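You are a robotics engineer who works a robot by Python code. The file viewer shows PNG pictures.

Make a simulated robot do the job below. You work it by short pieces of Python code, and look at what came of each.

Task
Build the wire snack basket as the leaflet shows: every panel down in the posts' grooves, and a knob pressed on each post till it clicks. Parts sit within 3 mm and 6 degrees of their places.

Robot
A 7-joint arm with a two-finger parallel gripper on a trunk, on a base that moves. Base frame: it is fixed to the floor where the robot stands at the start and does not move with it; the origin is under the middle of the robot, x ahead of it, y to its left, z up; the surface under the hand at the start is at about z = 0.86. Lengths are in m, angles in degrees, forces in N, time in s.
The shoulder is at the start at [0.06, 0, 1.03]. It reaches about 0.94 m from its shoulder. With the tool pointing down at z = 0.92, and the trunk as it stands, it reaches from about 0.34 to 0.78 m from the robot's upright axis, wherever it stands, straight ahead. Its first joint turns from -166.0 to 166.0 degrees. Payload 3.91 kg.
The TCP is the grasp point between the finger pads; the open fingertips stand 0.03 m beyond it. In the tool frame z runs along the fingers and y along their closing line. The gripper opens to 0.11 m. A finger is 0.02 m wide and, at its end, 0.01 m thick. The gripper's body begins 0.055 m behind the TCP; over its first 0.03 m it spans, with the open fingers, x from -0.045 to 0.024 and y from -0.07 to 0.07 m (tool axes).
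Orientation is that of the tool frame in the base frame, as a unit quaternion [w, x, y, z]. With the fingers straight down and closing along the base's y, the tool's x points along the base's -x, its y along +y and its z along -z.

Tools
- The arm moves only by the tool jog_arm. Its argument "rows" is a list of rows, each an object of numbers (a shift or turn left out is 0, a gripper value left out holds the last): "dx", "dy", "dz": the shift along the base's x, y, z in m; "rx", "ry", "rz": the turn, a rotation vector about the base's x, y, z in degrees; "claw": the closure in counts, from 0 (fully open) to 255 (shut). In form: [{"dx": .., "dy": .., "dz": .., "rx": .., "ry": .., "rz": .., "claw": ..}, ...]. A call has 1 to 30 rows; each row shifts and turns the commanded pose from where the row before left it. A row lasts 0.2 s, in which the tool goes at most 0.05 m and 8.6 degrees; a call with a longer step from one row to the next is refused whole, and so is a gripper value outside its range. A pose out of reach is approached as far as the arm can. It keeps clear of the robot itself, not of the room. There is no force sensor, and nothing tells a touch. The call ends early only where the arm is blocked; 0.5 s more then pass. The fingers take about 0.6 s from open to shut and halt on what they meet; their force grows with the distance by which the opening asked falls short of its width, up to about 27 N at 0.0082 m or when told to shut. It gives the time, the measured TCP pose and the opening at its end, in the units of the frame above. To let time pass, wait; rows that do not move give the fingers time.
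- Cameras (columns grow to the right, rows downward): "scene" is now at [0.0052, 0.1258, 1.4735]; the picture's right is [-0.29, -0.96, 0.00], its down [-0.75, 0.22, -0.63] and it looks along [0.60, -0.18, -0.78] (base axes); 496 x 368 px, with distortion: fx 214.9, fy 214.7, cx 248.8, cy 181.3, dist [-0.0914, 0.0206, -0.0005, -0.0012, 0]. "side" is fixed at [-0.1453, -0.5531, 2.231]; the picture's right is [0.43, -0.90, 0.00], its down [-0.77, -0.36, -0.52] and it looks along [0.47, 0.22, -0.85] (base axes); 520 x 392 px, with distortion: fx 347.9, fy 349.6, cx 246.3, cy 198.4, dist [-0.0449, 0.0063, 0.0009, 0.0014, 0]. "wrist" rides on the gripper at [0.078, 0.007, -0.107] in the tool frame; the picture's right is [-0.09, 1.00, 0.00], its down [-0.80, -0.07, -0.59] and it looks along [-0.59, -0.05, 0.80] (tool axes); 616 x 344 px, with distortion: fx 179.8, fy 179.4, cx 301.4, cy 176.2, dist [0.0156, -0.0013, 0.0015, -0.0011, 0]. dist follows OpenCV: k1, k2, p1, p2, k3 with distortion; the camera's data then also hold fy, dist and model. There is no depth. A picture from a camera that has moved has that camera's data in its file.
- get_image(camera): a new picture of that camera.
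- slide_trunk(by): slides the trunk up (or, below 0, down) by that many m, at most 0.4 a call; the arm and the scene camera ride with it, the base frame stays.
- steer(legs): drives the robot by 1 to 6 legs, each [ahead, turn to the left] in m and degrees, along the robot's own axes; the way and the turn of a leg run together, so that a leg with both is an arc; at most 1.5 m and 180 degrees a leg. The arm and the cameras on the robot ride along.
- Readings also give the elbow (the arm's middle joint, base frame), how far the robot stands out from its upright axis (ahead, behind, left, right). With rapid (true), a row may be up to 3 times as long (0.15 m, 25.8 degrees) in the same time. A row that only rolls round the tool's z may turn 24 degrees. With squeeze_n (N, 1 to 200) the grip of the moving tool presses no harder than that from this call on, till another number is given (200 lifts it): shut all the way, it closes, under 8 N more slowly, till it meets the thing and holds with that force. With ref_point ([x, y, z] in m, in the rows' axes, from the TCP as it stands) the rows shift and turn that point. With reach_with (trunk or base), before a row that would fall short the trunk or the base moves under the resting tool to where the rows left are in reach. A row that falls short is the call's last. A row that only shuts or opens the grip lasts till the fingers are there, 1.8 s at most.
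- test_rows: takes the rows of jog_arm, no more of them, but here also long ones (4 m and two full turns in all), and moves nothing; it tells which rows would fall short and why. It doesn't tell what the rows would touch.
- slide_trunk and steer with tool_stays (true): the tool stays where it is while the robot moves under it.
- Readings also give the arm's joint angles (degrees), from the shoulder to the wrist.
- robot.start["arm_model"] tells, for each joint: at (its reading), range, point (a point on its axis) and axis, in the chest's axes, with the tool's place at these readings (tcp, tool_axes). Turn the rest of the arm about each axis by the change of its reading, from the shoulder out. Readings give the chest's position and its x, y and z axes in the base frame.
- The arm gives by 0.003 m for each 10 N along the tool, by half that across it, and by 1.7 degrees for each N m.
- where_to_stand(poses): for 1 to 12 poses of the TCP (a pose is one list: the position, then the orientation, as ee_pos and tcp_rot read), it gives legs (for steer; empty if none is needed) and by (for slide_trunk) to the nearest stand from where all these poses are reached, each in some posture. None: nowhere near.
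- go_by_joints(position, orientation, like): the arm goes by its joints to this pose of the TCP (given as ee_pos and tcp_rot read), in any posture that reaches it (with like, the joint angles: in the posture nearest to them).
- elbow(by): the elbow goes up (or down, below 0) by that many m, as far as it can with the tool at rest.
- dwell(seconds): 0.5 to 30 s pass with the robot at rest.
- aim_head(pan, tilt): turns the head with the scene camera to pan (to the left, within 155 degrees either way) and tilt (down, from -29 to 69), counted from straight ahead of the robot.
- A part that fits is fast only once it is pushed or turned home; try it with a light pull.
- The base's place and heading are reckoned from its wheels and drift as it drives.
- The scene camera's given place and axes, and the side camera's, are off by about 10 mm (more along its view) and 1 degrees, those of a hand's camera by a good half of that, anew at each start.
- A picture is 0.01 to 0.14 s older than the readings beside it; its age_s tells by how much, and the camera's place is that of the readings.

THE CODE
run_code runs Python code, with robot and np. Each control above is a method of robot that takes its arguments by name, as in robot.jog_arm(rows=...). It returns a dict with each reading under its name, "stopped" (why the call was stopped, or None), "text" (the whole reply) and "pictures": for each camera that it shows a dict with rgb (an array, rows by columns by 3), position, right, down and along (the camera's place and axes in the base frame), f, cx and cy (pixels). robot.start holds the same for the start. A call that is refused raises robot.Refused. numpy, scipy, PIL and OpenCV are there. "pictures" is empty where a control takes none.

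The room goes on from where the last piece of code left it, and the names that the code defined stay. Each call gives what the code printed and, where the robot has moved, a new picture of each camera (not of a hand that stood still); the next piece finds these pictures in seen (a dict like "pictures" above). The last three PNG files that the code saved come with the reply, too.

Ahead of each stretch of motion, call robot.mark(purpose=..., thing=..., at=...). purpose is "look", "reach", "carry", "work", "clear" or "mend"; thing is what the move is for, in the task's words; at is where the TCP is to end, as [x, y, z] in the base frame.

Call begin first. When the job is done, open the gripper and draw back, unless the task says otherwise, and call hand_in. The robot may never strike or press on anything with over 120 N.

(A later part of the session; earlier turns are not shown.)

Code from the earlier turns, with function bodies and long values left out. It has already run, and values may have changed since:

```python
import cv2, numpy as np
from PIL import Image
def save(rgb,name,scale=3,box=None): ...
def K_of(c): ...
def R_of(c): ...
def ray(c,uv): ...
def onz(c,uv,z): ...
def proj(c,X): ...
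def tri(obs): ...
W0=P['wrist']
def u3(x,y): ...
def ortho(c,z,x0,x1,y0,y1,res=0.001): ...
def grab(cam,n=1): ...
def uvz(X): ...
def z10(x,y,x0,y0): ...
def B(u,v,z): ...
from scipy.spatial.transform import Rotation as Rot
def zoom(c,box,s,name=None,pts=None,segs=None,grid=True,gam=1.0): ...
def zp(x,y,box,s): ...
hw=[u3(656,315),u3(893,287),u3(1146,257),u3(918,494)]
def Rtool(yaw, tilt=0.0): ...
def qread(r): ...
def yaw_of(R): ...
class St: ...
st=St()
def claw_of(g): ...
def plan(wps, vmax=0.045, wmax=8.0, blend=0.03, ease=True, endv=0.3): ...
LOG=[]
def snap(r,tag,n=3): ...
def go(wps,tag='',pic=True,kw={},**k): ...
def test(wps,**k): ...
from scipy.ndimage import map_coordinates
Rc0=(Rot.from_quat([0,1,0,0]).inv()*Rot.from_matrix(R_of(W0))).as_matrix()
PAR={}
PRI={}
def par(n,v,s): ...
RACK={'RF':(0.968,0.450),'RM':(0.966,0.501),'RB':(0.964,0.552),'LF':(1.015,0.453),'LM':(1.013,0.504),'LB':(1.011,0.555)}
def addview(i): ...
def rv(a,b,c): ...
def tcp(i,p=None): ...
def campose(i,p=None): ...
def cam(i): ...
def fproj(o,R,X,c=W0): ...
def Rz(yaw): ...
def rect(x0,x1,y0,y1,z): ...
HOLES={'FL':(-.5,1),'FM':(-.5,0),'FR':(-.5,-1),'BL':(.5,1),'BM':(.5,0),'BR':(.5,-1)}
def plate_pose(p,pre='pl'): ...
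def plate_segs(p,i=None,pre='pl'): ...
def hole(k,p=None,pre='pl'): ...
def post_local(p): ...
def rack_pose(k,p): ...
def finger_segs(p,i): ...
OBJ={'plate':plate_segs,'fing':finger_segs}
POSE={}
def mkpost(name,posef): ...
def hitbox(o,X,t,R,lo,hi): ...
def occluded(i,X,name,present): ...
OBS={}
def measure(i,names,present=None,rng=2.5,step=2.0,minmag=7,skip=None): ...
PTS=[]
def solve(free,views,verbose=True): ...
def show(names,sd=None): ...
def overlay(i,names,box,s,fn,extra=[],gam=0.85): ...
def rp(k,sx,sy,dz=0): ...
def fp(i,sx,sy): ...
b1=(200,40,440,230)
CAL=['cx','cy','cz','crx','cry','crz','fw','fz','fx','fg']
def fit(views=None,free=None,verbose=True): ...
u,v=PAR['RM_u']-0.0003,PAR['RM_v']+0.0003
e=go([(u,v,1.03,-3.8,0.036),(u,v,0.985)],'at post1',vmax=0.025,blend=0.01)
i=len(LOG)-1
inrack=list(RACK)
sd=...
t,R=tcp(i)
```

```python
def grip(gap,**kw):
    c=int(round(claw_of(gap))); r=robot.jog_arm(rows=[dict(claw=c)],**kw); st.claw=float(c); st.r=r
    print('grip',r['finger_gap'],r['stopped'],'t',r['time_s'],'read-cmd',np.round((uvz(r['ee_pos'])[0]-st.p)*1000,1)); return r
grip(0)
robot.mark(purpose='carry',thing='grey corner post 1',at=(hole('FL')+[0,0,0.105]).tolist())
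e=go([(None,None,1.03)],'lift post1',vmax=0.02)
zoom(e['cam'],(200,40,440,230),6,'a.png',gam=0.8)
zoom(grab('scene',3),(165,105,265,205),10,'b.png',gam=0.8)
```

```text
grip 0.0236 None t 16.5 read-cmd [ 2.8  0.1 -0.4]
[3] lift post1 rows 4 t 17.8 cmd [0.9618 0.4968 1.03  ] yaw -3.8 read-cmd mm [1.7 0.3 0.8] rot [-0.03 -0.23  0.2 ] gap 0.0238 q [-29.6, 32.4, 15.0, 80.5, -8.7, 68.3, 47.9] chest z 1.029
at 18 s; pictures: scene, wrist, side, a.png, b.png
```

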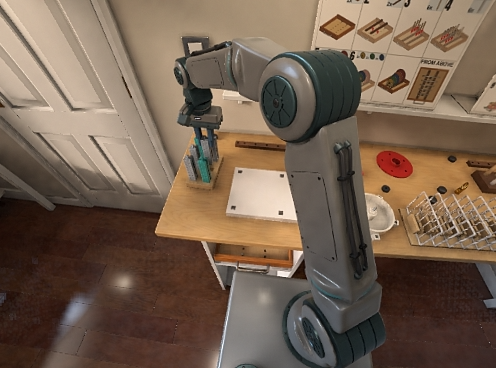

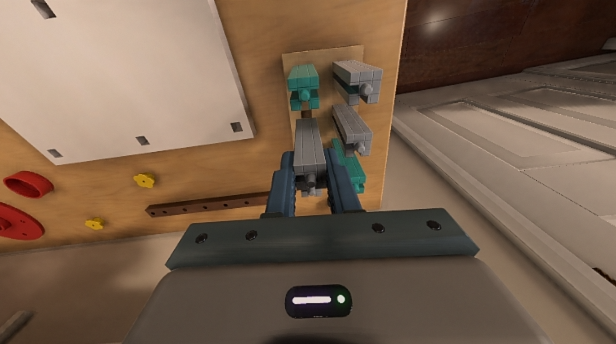

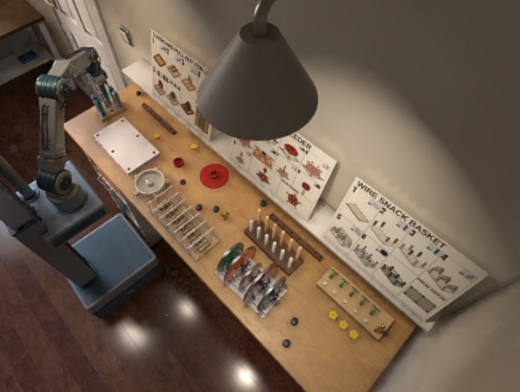

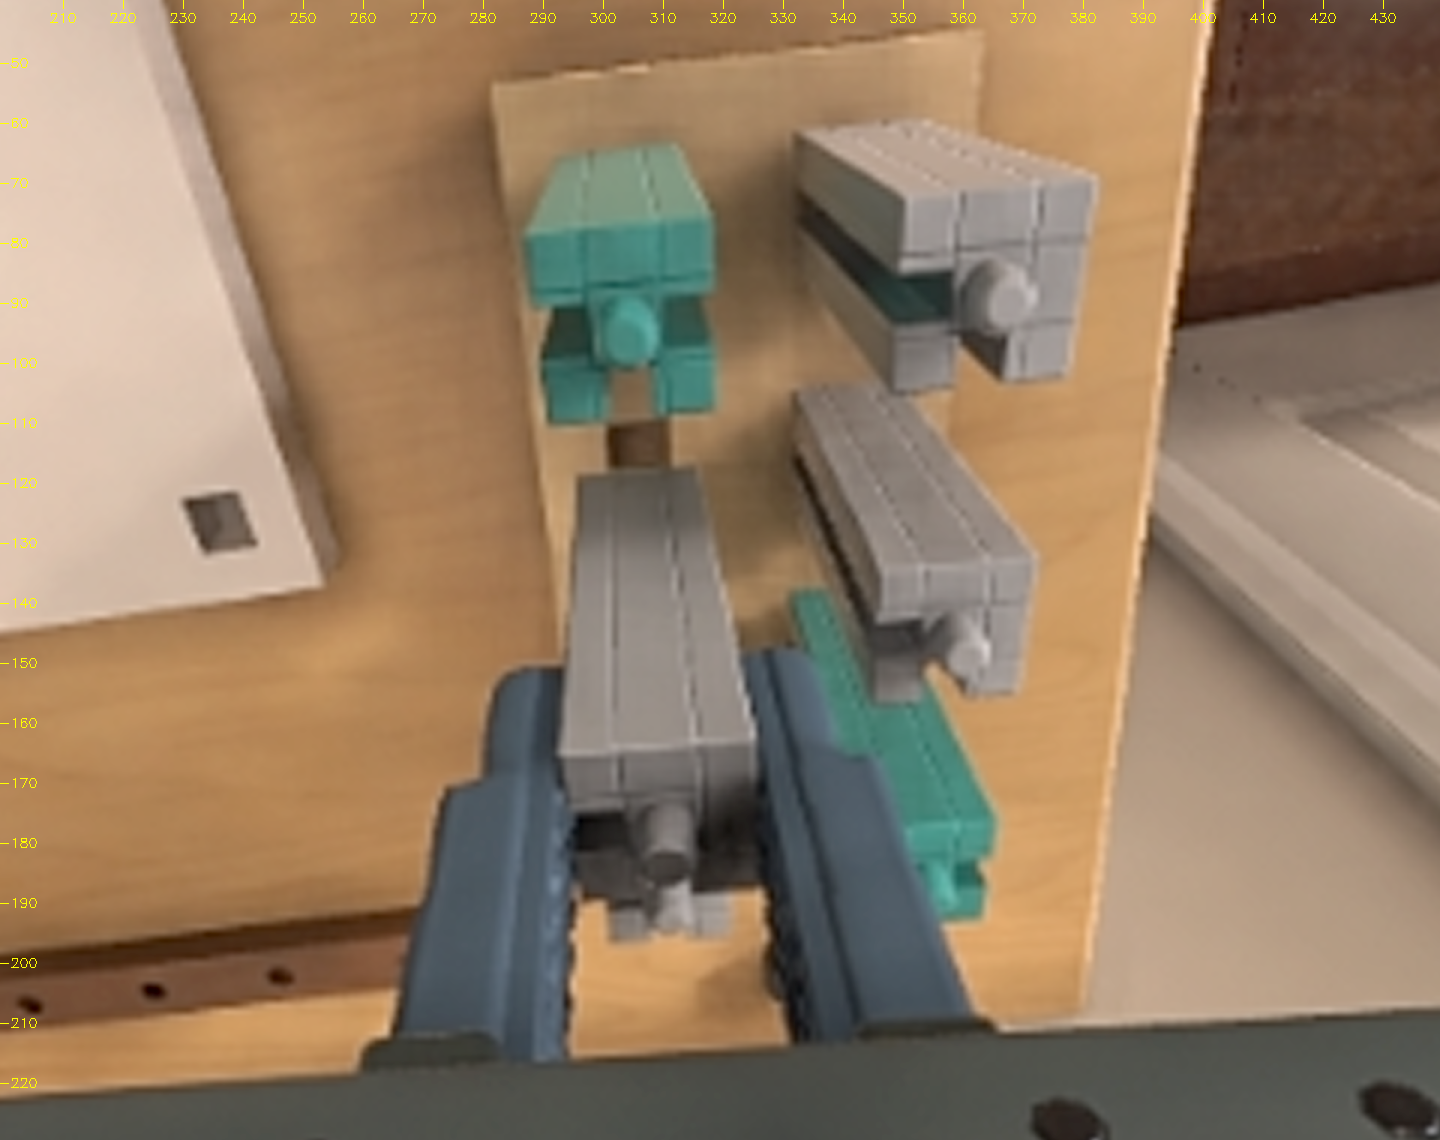

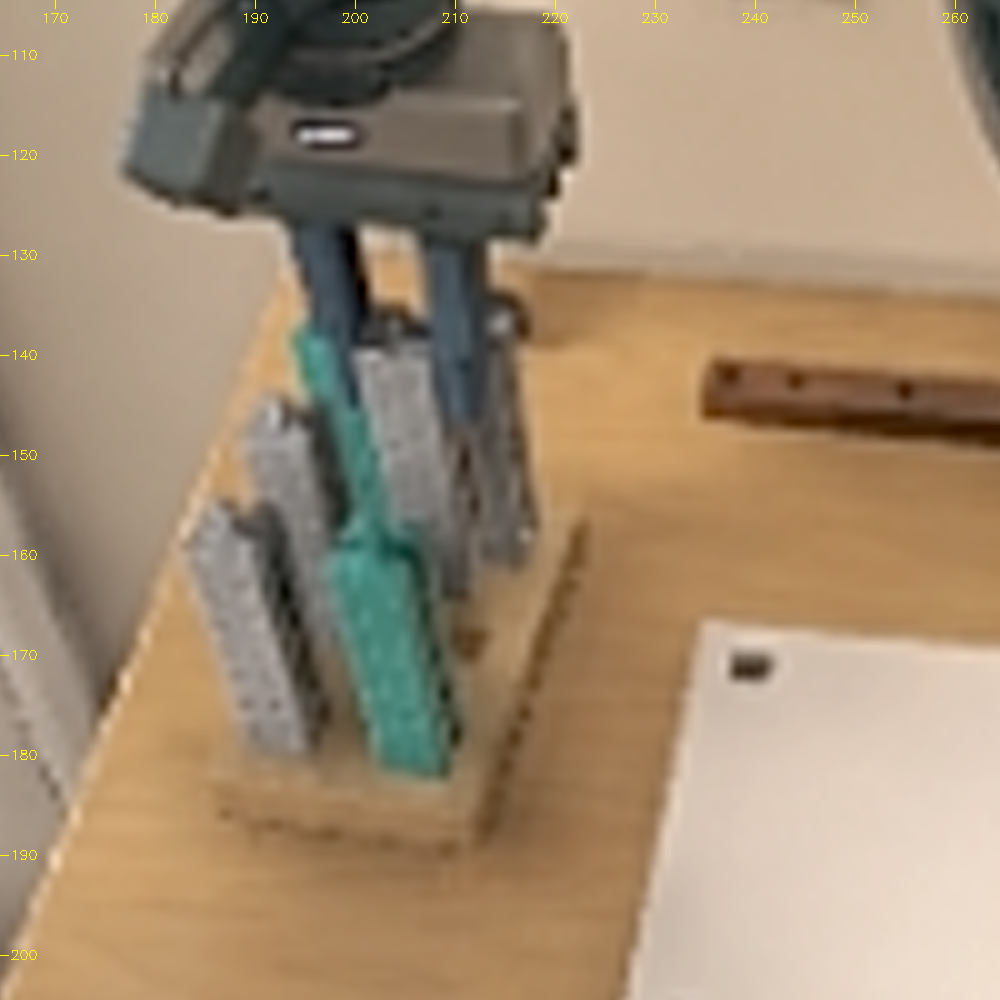

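```python
def mkheld(name):
    for n,v,s in(('x',0,0.002),('y',0,0.0005),('z',0.003,0.002),('rx',0,0.3),('ry',0,1.0),('rz',0,0.4)): par(name+'_'+n,v,s)
    def posef(p,i):
        t,R=tcp(i,p); return t+R@np.array([p[name+'_x'],p[name+'_y'],p[name+'_z']]),R@rv(p[name+'_rx'],p[name+'_ry'],p[name+'_rz'])@np.diag([-1.,1,-1])
    mkpost(name,posef)
def view(names,rngs=(3,1.8),free=None,views=None,present=None,verbose=False):
    i=len(LOG)-1
    if f'v{i}_u' not in PAR: addview(i)
    for rng in rngs:
        measure(i,names,present=present,rng=rng); sd=fit(views,free,verbose)
    e=LOG[i];t,R=tcp(i);print(f'view {i}: fit-cmd mm',np.round((uvz(t)[0]-e['cmd'][:3])*1000,2),'fit-read',np.round((uvz(t)[0]-e['p'])*1000,2),'res',{n:(len(OBS[(i,n)]['t'])) for n in names if (i,n) in OBS})
    return i,sd
def post_err(name,i,k):
    t,R=POSE[name](PAR,i); foot=t+R@np.array([0,0,-PAR['po_h']-0.015]); sh=t+R@np.array([0,0,-PAR['po_h']])
    d=uvz(foot-hole(k))[0]; ax=uvz(R[:,2])[0]; yw=(np.degrees(np.arctan2(R[1,0],R[0,0]))+21-PAR['pl_y']+45)%90-45
    print(f'{name} foot-hole mm {np.round(d*1000,2)} shoulder above plate {(sh[2]-PAR["pl_z"])*1000:.1f} lean(u,v) deg {np.round(np.degrees(ax[:2]),2)} yaw {yw:.2f}')
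    return d,yw,sh[2]-PAR['pl_z']
inrack.remove('RM');mkheld('h1')
i,sd=view(['plate','fing','h1']+inrack)
h=uvz(hole('FL'))[0];print(h)
e=go([(0.885,0.49,1.035,-2.5),(h[0],h[1],1.03,0),(h[0],h[1],1.012)],'over FL',blend=0.04)
i,sd=view(['plate','fing','h1']+inrack)
show(CAL+['pl_u','pl_v','pl_z','pl_y','rk_z','po_h']+[n for n in PAR if n.startswith('h1')],sd)
post_err('h1',i,'FL')
overlay(i,['plate','fing','h1'],(230,70,390,200),8,'a.png')
zoom(grab('scene',3),(205,145,285,235),12,'b.png',gam=0.8)
```

```text
view 3: fit-cmd mm [1.46 0.12 0.31] fit-read [-0.22 -0.2  -0.49] res {'plate': 166, 'fing': 2, 'h1': 37, 'RF': 51, 'RB': 11, 'LF': 80, 'LM': 79, 'LB': 13}
[0.8587 0.3479 0.8801]
[4] over FL rows 7 t 19.6 cmd [0.8587 0.3479 1.012 ] yaw 0.0 read-cmd mm [ 0.4 -0.6  0.8] rot [ 0.   0.  -0.2] gap 0.0238 q [-24.4, 7.9, 18.0, 120.0, -3.1, 52.6, 42.8] chest z 1.029
view 4: fit-cmd mm [ 0.38 -0.74  0.64] fit-read [-0.02 -0.11 -0.16] res {'plate': 159, 'fing': 3, 'h1': 36, 'RF': 27, 'LF': 29}
cx 83.02±0.70, cy 0.79±0.21, cz -108.14±0.76, crx -0.04±0.05, cry -0.02±0.06, crz 0.04±0.10, fw 19.17±0.31, fz 29.84±0.66, fx -0.01±0.65, fg 1.17±0.22, pl_u 708.55±0.31, pl_v 422.54±0.82, pl_z 880.28±0.84, pl_y -0.12±0.10, rk_z 880.37±0.91, po_h 102.18±0.40, h1_x -1.70±0.77, h1_y -0.31±0.23, h1_z 4.60±0.89, h1_rx 0.20±0.19, h1_ry 0.42±0.17, h1_rz -0.07±0.32
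h1 foot-hole mm [-0.49  0.04 10.58] shoulder above plate 25.6 lean(u,v) deg [0.27 0.48] yaw 0.16
at 20 s; pictures: scene, wrist, side, a.png, b.png
```

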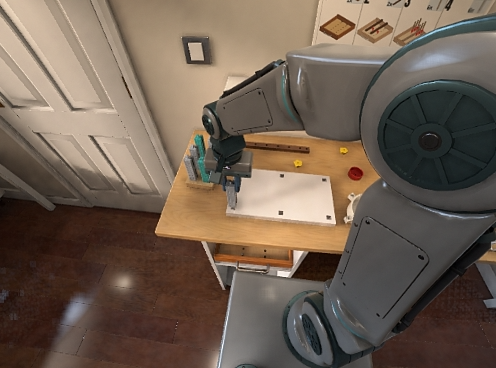

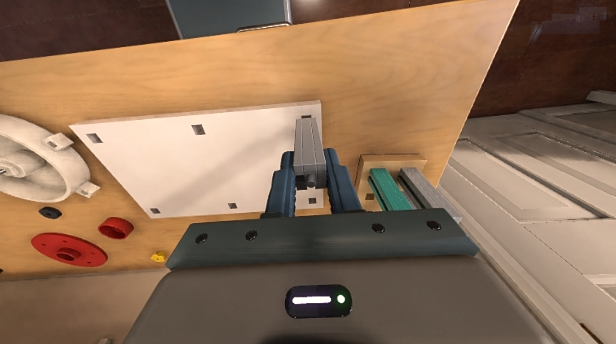

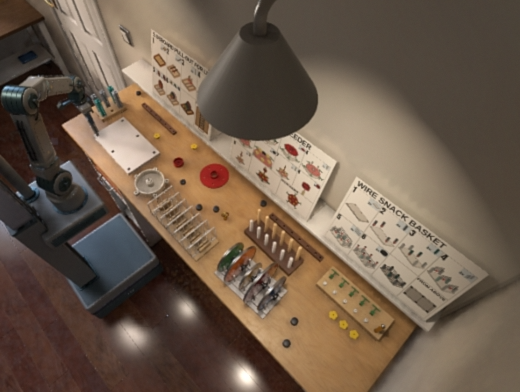

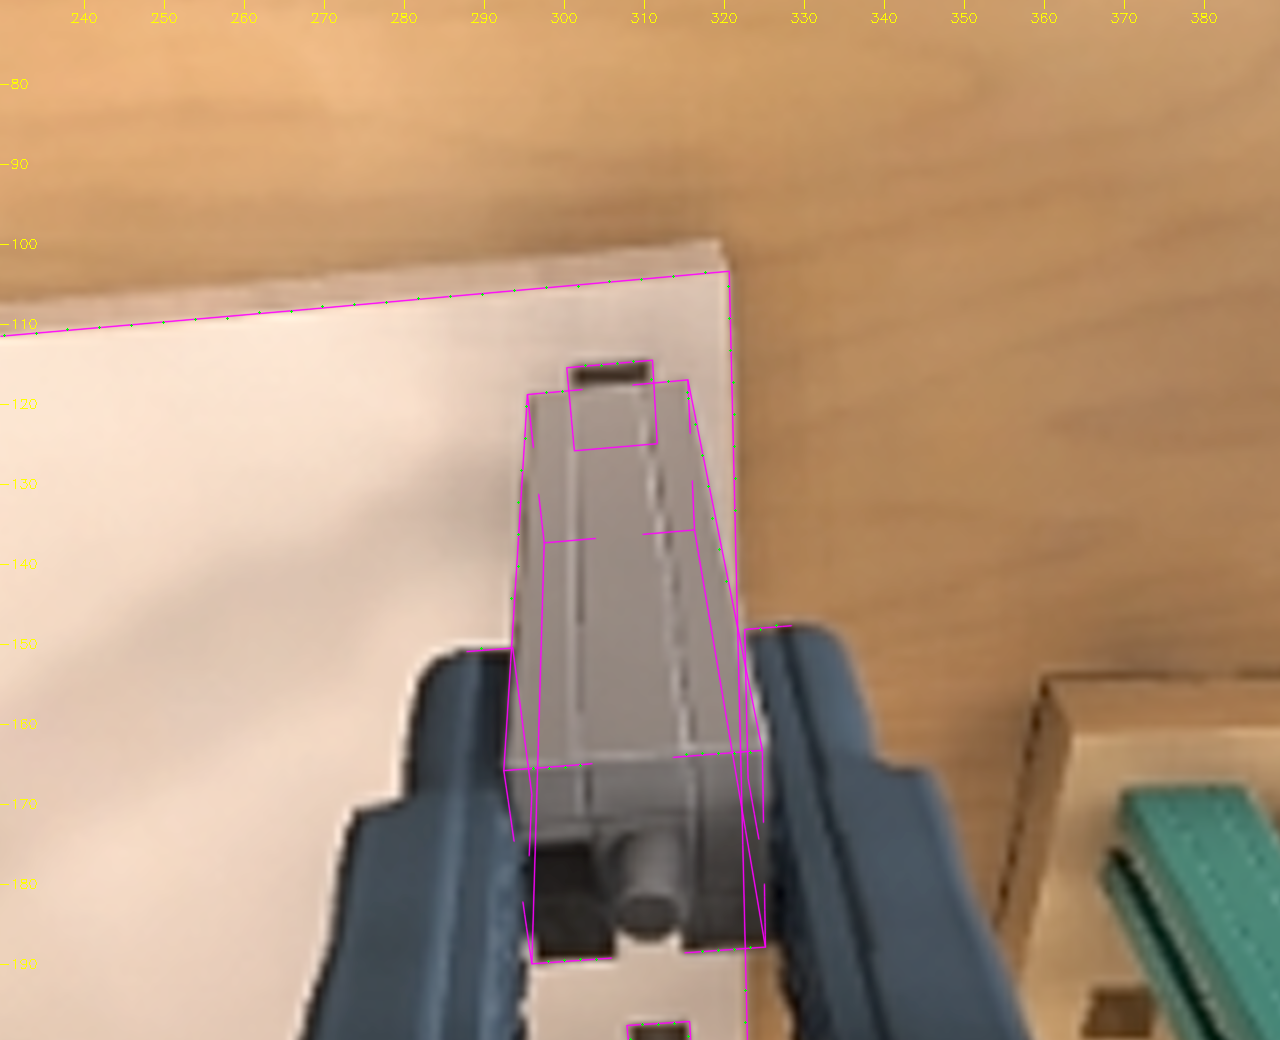

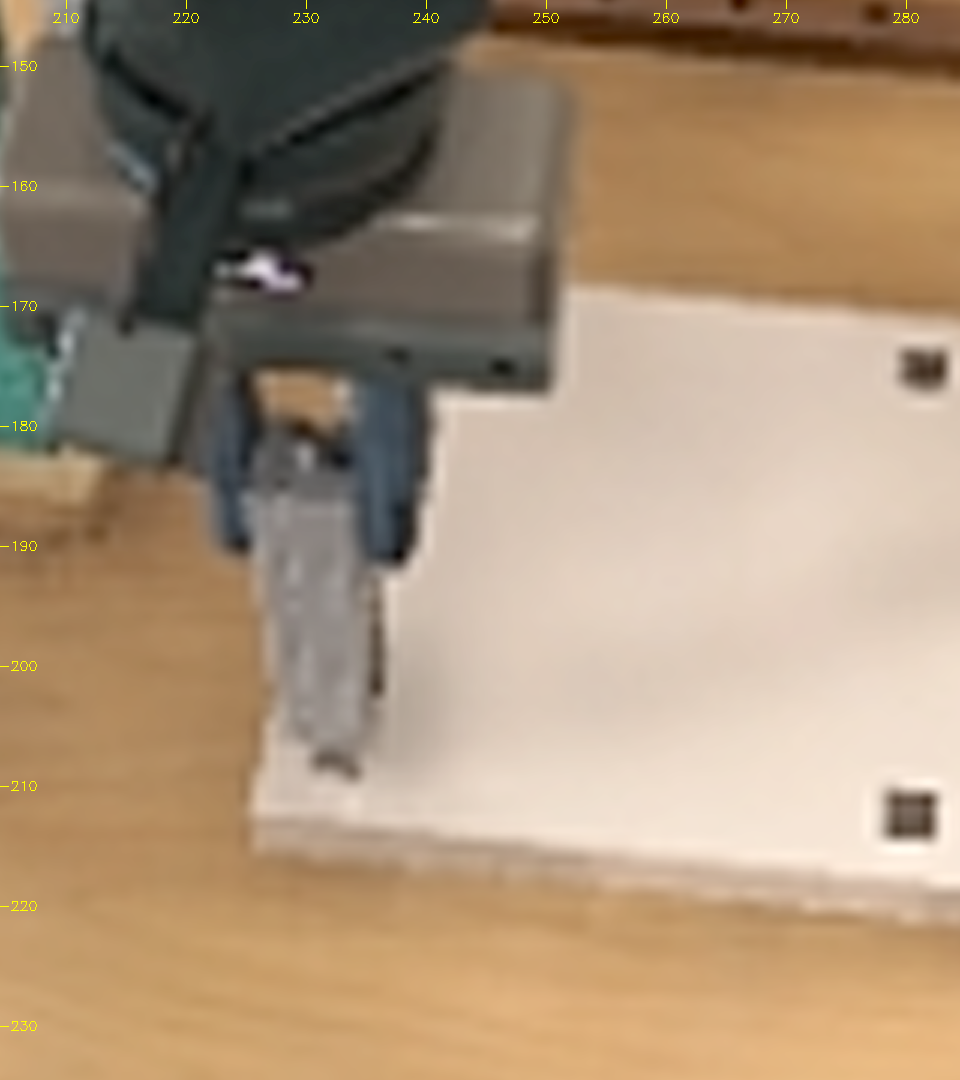

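```python
d,yw,hz=post_err('h1',4,'FL')
p0=st.p-np.array([d[0],d[1],hz])
r=go([(p0[0],p0[1],p0[2]+0.009)],'in',pic=False,vmax=0.007)
if uvz(r['ee_pos'])[0][2]-st.p[2]<0.002:
    robot.mark(purpose='work',thing='grey corner post 1: press home',at=B(*p0).tolist())
    e=go([(None,None,p0[2]-0.003)],'seat',vmax=0.006)
else: e=snap(r,'in')
i,sd=view(['plate','fing','h1']+inrack,views=[len(LOG)-1],free=[])
post_err('h1',i,'FL')
overlay(i,['plate','fing','h1'],(230,70,390,200),8,'a.png')
zoom(grab('scene',3),(205,145,285,235),12,'b.png',gam=0.8)
```

```text
h1 foot-hole mm [-0.49  0.04 10.58] shoulder above plate 25.6 lean(u,v) deg [0.27 0.48] yaw 0.16
[5] in rows 4 t 20.7 cmd [0.8592 0.3479 0.9954] yaw 0.0 read-cmd mm [ 0.4 -0.7 -0.4] rot [ 0.   0.  -0.2] gap 0.0238 q [-24.7, 9.6, 17.9, 121.3, -4.0, 49.7, 43.7] chest z 1.029
[5] seat rows 4 t 21.7 cmd [0.8592 0.3479 0.9834] yaw 0.0 read-cmd mm [ 1.3 -0.7  2.4] rot [ 0.   0.  -0.2] gap 0.0238 q [-24.9, 10.7, 17.8, 122.0, -4.5, 48.0, 44.2] chest z 1.0291
view 5: fit-cmd mm [ 0.66 -0.39  1.71] fit-read [-0.6   0.29 -0.68] res {'plate': 154, 'fing': 3, 'h1': 36, 'RF': 18, 'LF': 19}
h1 foot-hole mm [  0.17   0.49 -16.94] shoulder above plate -1.9 lean(u,v) deg [0.32 0.41] yaw 0.10
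at 22 s; pictures: scene, wrist, side, a.png, b.png
```

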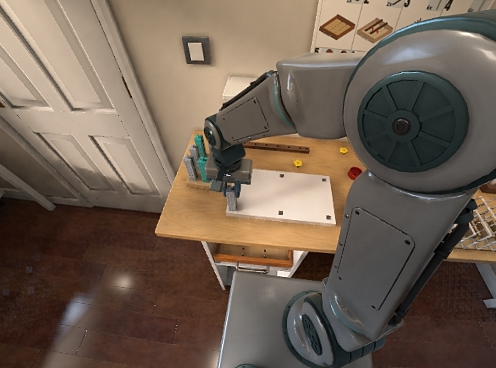

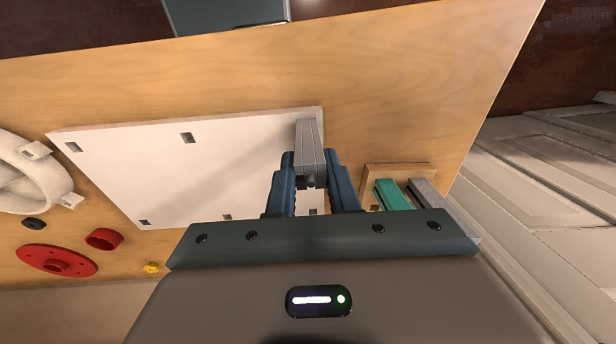

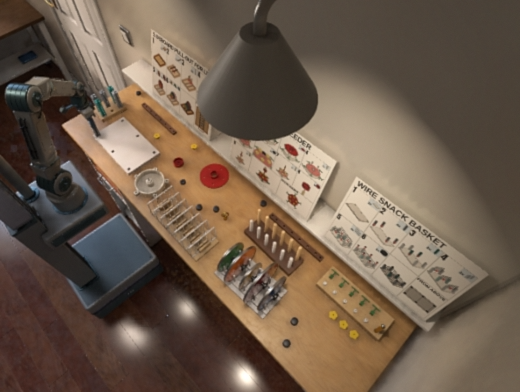

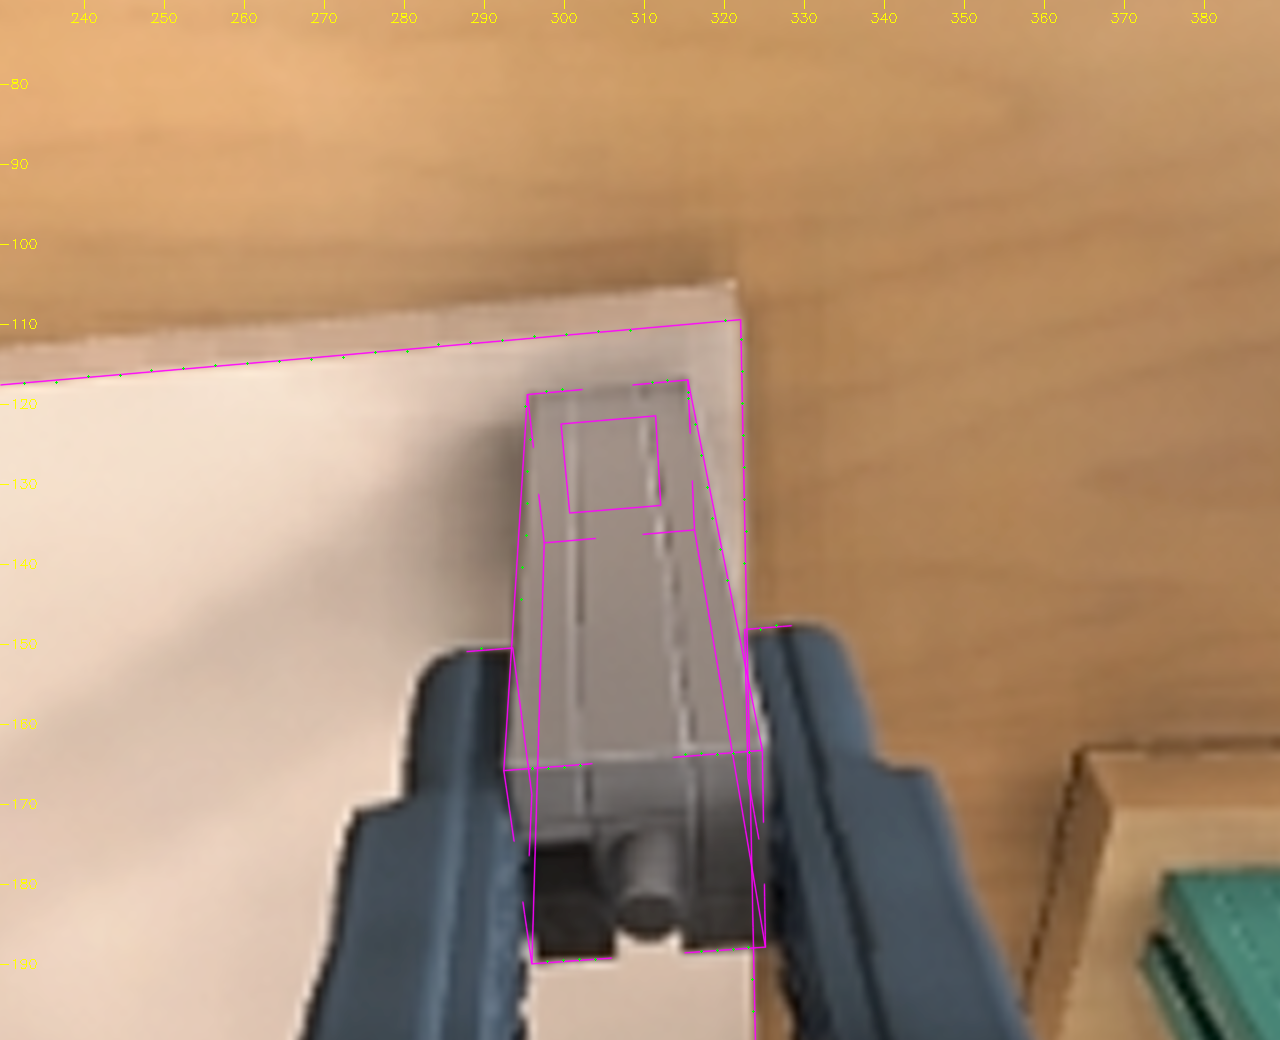

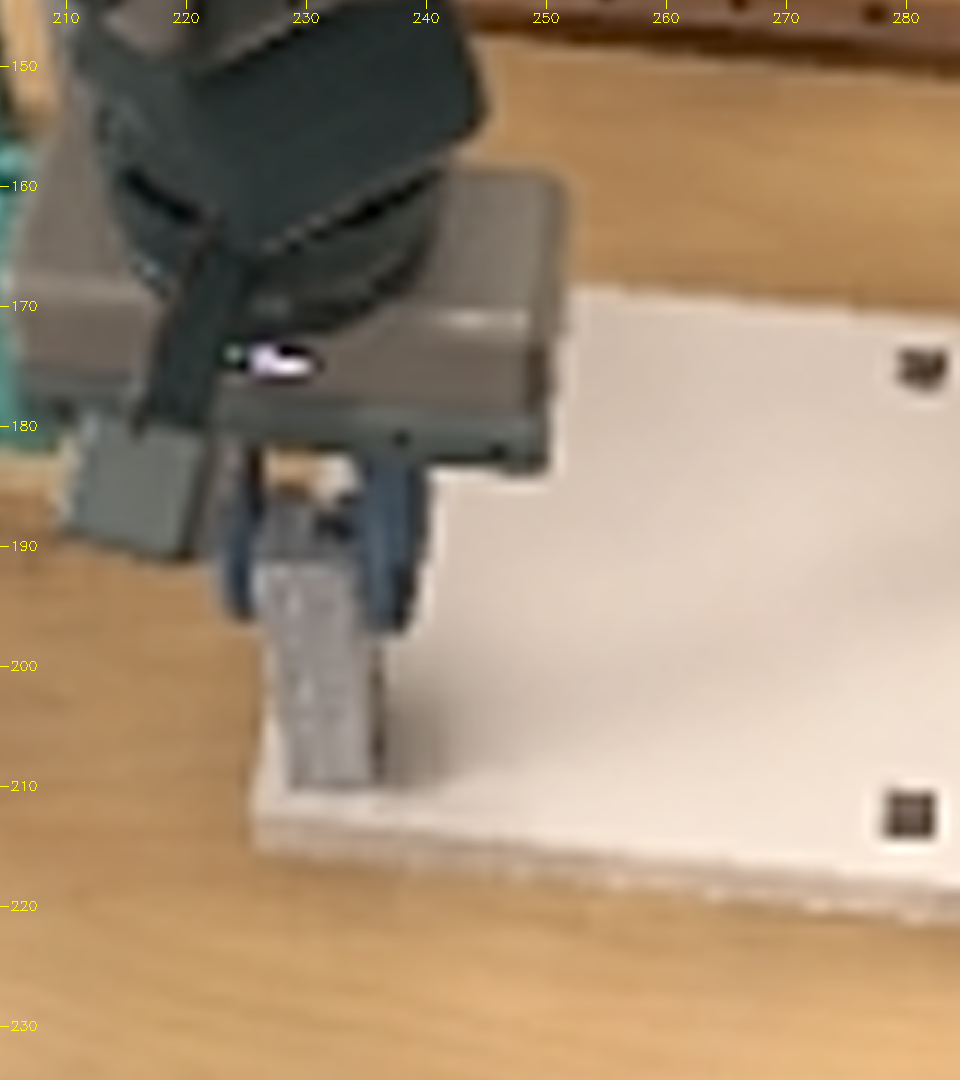

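```python
e=go([(None,None,0.9790)],'press',vmax=0.005)
i,sd=view(['plate','fing','h1']+inrack,views=[len(LOG)-1],free=[])
robot.mark(purpose='work',thing='grey corner post 1: light pull',at=B(st.p[0],st.p[1],0.988).tolist())
e=go([(None,None,0.988)],'pull',vmax=0.006)
i,sd=view(['plate','fing','h1']+inrack,views=[len(LOG)-1],free=[])
overlay(i,['plate','fing','h1'],(230,70,390,200),8,'a.png')
for j in (5,6,7): print(uvz(tcp(j)[0]))
```

```text
[6] press rows 1 t 22.2 cmd [0.8592 0.3479 0.979 ] yaw 0.0 read-cmd mm [ 1.  -0.7  6.7] rot [-0.09  0.13 -0.2 ] gap 0.0238 q [-24.9, 10.7, 17.8, 122.0, -4.4, 47.9, 44.1] chest z 1.0304
view 6: fit-cmd mm [ 0.41 -0.45  6.08] fit-read [-0.64  0.25 -0.62] res {'plate': 154, 'fing': 3, 'h1': 36, 'RF': 18, 'LF': 19}
[7] pull rows 3 t 23.0 cmd [0.8592 0.3479 0.988 ] yaw 0.0 read-cmd mm [ 0.3 -0.1  0.4] rot [ 0.   0.  -0.2] gap 0.0238 q [-24.9, 10.3, 17.8, 121.8, -4.3, 48.5, 44.0] chest z 1.0298
view 7: fit-cmd mm [ 0.45 -0.33 -0.12] fit-read [ 0.14 -0.23 -0.52] res {'plate': 153, 'fing': 3, 'h1': 36, 'RF': 20, 'LF': 20}
[[0.8599 0.3475 0.9851]]
[[0.8596 0.3474 0.9851]]
[[0.8597 0.3475 0.9879]]
at 23 s; pictures: scene, wrist, side, a.png
```

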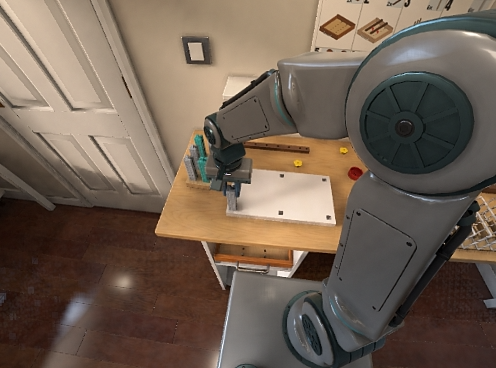

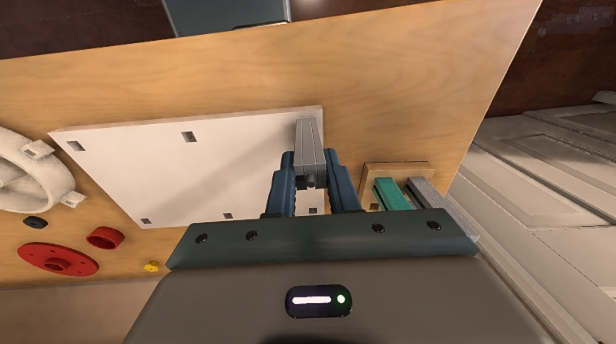

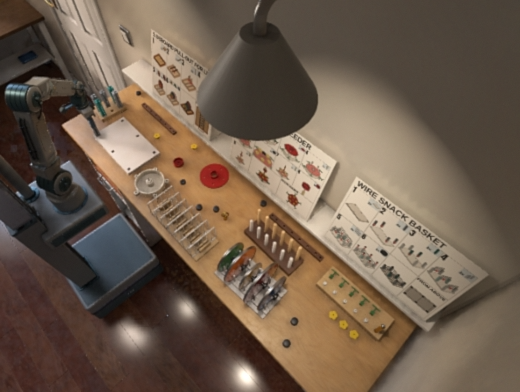

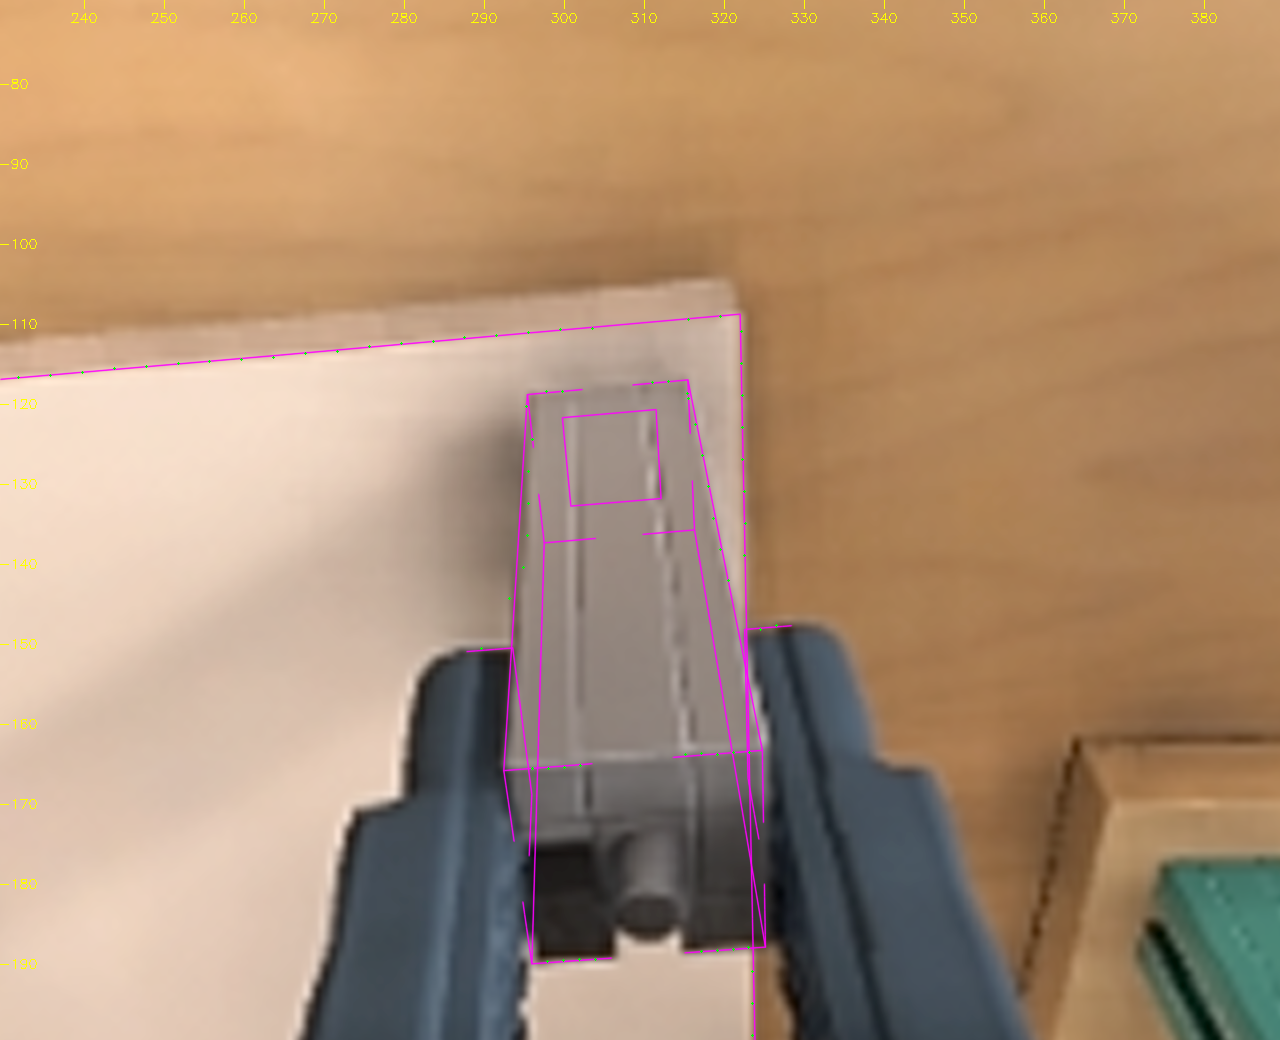

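```python
robot.mark(purpose='work',thing='grey corner post 1: press home again',at=B(st.p[0],st.p[1],0.985).tolist())
go([(None,None,1.004)],'clear',pic=False,vmax=0.012)
def quick(names):
    i,sd=view(names,views=[len(LOG)-1],free=[]); print('   z fit %.4f'%tcp(i)[0][2]); return i
for z,tag in((0.9875,'a'),(0.9855,'b'),(0.974,'press')):
    go([(None,None,z)],tag,vmax=0.008); quick(['plate','fing','h1']+inrack)
robot.mark(purpose='work',thing='grey corner post 1: light pull',at=B(st.p[0],st.p[1],0.986).tolist())
go([(None,None,0.9862)],'pull',vmax=0.008); i=quick(['plate','fing','h1']+inrack)
overlay(i,['plate','fing','h1'],(230,70,390,200),8,'a.png')
```

```text
[8] clear rows 3 t 23.9 cmd [0.8592 0.3479 1.004 ] yaw 0.0 read-cmd mm [ 0.9 -1.2 -0.1] rot [ 0.   0.  -0.2] gap 0.0238 q [-24.6, 8.9, 17.9, 120.6, -3.6, 51.1, 43.3] chest z 1.0299
[8] a rows 4 t 25.2 cmd [0.8592 0.3479 0.9875] yaw 0.0 read-cmd mm [ 0.9 -0.3 -0.9] rot [-0.02 -0.11 -0.2 ] gap 0.0238 q [-24.9, 10.4, 17.8, 121.9, -4.4, 48.4, 44.1] chest z 1.0299
view 8: fit-cmd mm [ 0.61 -0.26 -0.51] fit-read [-0.26  0.06  0.39] res {'plate': 153, 'fing': 3, 'h1': 36, 'RF': 19, 'LF': 18}
   z fit 0.9870
[9] b rows 1 t 25.6 cmd [0.8592 0.3479 0.9855] yaw 0.0 read-cmd mm [0.8 1.2 0.2] rot [-0.02 -0.11 -0.2 ] gap 0.0238 q [-24.9, 10.6, 17.7, 122.0, -4.4, 48.2, 44.1] chest z 1.0299
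view 9: fit-cmd mm [ 0.64 -0.18  0.14] fit-read [-0.18 -1.39 -0.06] res {'plate': 153, 'fing': 3, 'h1': 36, 'RF': 18, 'LF': 19}
   z fit 0.9856
[10] press rows 3 t 26.4 cmd [0.8592 0.3479 0.974 ] yaw 0.0 read-cmd mm [ 0.3 -1.2 10.4] rot [-0.09  0.13 -0.2 ] gap 0.0238 q [-24.9, 10.8, 17.7, 122.0, -4.4, 47.8, 44.1] chest z 1.0293
view 10: fit-cmd mm [ 0.13 -0.43 11.04] fit-read [-0.19  0.75  0.64] res {'plate': 156, 'fing': 3, 'h1': 36, 'RF': 18, 'LF': 19}
   z fit 0.9850
[11] pull rows 3 t 27.2 cmd [0.8592 0.3479 0.9862] yaw 0.0 read-cmd mm [ 1.3 -0.7  0. ] rot [ 0.05 -0.36 -0.09] gap 0.0238 q [-25.2, 10.6, 17.7, 121.9, -4.7, 48.4, 44.5] chest z 1.0301
view 11: fit-cmd mm [ 0.93 -0.31 -0.69] fit-read [-0.33  0.38 -0.69] res {'plate': 154, 'fing': 3, 'h1': 36, 'RF': 18, 'LF': 18}
   z fit 0.9855
at 27 s; pictures: scene, wrist, side, a.png
```

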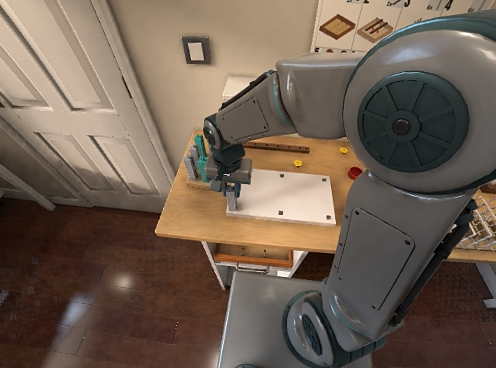

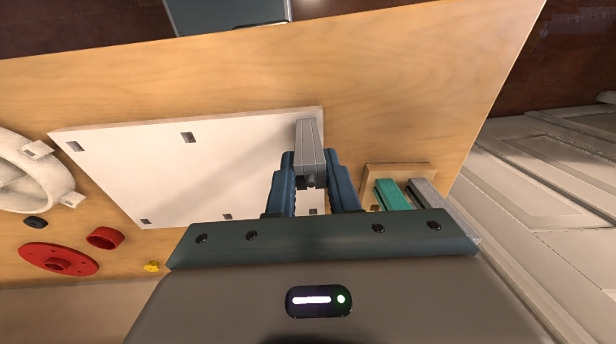

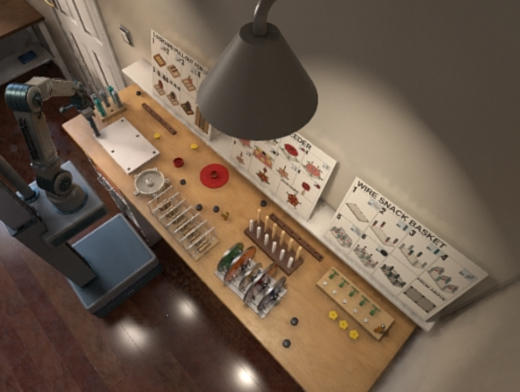

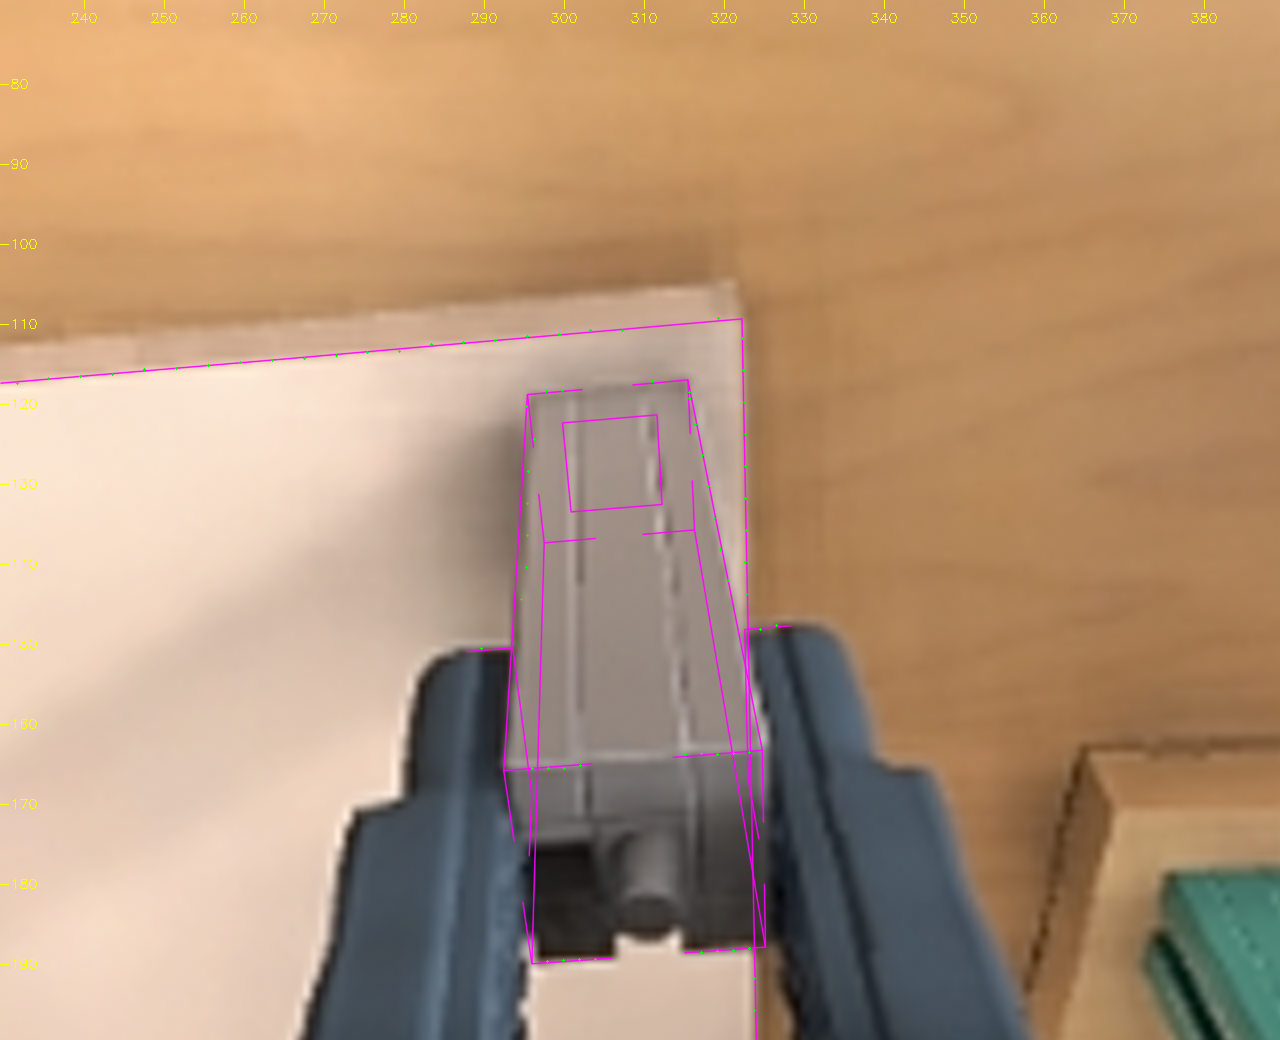

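```python
go([(None,None,0.9878)],'pull',vmax=0.008); i=quick(['plate','fing','h1']+inrack)
```

```text
[12] pull rows 1 t 27.8 cmd [0.8592 0.3479 0.9878] yaw 0.0 read-cmd mm [ 1.7 -0.2  0.8] rot [-0.06 -0.34 -0.09] gap 0.0238 q [-25.0, 10.4, 17.7, 121.8, -4.4, 48.6, 44.1] chest z 1.0304
view 12: fit-cmd mm [ 0.67 -0.22  0.3 ] fit-read [-0.99 -0.03 -0.5 ] res {'plate': 154, 'fing': 3, 'h1': 36, 'RF': 20, 'LF': 20}
   z fit 0.9881
at 28 s; pictures: scene, wrist, side
```

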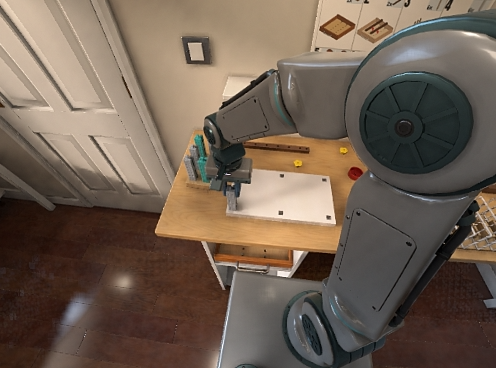

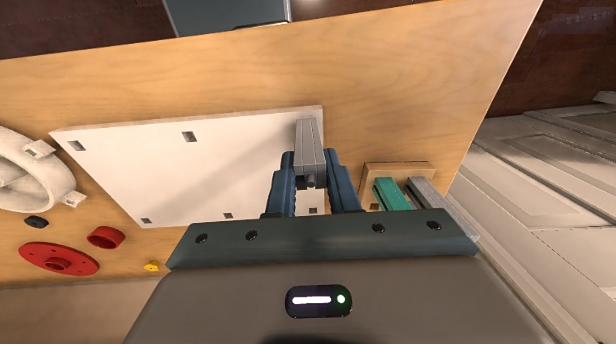

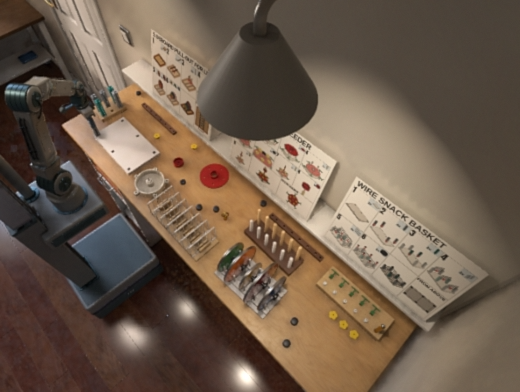

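```python
robot.mark(purpose='carry',thing='grey corner post 1',at=B(st.p[0],st.p[1],0.985).tolist())
go([(None,None,0.983)],'seat',pic=False,vmax=0.008)
robot.mark(purpose='clear',thing='grey corner post 1',at=B(st.p[0],st.p[1],1.04).tolist())
grip(0.036)
def mkplaced(k):
    n='P'+k
    for a,s in(('du',0.0005),('dv',0.0005),('rx',0.6),('ry',0.6),('y',1.5)): par(n+'_'+a,0,s)
    def posef(p,i):
        pre=LOG[i].get('pre','pl') if i is not None else 'pl'
        t,R=plate_pose(p,pre); Rr=R@rv(p[n+'_rx'],p[n+'_ry'],p[n+'_y'])
        return hole(k,p,pre)+R@np.array([p[n+'_dv'],p[n+'_du'],0])+Rr@np.array([0,0,p['po_h']]),Rr
    mkpost(n,posef); placed.append(n)
placed=[];mkplaced('FL')
GV=[0,1,2,3,4]
def to_post(k,yaw,tag,via=[]):
    u,v=PAR[k+'_u']-0.0008,PAR[k+'_v']
    robot.mark(purpose='reach',thing=tag,at=B(u,v,0.985).tolist())
    go([(None,None,1.055)]+via+[(u,v,1.055,yaw+PAR[k+'_y'],0.036),(u,v,1.01),(u,v,0.985)],'at '+tag,blend=0.025,vmax=0.04)
    GV.append(len(LOG)-1)
    i,sd=view(['plate','fing']+inrack+placed,views=GV)
    t,R=tcp(i);print('post top in tool mm',1000*(rack_pose(k,PAR)[0]-t)@R)
    show(CAL+['pl_u','pl_v','pl_z','pl_y','rk_z','po_h'],sd)
    overlay(i,['plate','fing']+inrack+placed,(160,10,440,230),5,'a.png')
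to_post('RB',0,'grey corner post 2')
```

```text
[13] seat rows 1 t 28.3 cmd [0.8592 0.3479 0.983 ] yaw 0.0 read-cmd mm [0.3 0.2 2.6] rot [-0.04 -0.23 -0.09] gap 0.0238 q [-25.0, 10.7, 17.7, 122.0, -4.5, 48.0, 44.2] chest z 1.0306
grip 0.0356 None t 28.9 read-cmd [ 0.9  0.3 -0.3]
[13] at grey corner post 2 rows 11 t 31.6 cmd [0.9584 0.5468 0.985 ] yaw -3.9 read-cmd mm [ 0.9 -0.9 -0.7] rot [ 0.21 -0.15 -0.05] gap 0.0356 q [-28.1, 40.5, 13.6, 74.1, -9.6, 66.6, 44.9] chest z 1.0304
view 13: fit-cmd mm [ 0.85 -0.53 -0.12] fit-read [0.   0.35 0.58] res {'plate': 128, 'fing': 26, 'RF': 54, 'RB': 62, 'LF': 73, 'LM': 103, 'LB': 46, 'PFL': 20}
post top in tool mm [-0.747   0.1941  2.373 ]
cx 83.11±0.70, cy 0.71±0.19, cz -108.02±0.75, crx -0.07±0.04, cry -0.07±0.05, crz 0.03±0.09, fw 19.14±0.30, fz 29.88±0.66, fx -0.04±0.65, fg 1.18±0.18, pl_u 708.54±0.29, pl_v 422.63±0.80, pl_z 880.13±0.81, pl_y -0.10±0.09, rk_z 880.01±0.86, po_h 102.49±0.33
at 32 s; pictures: scene, wrist, side, a.png
```

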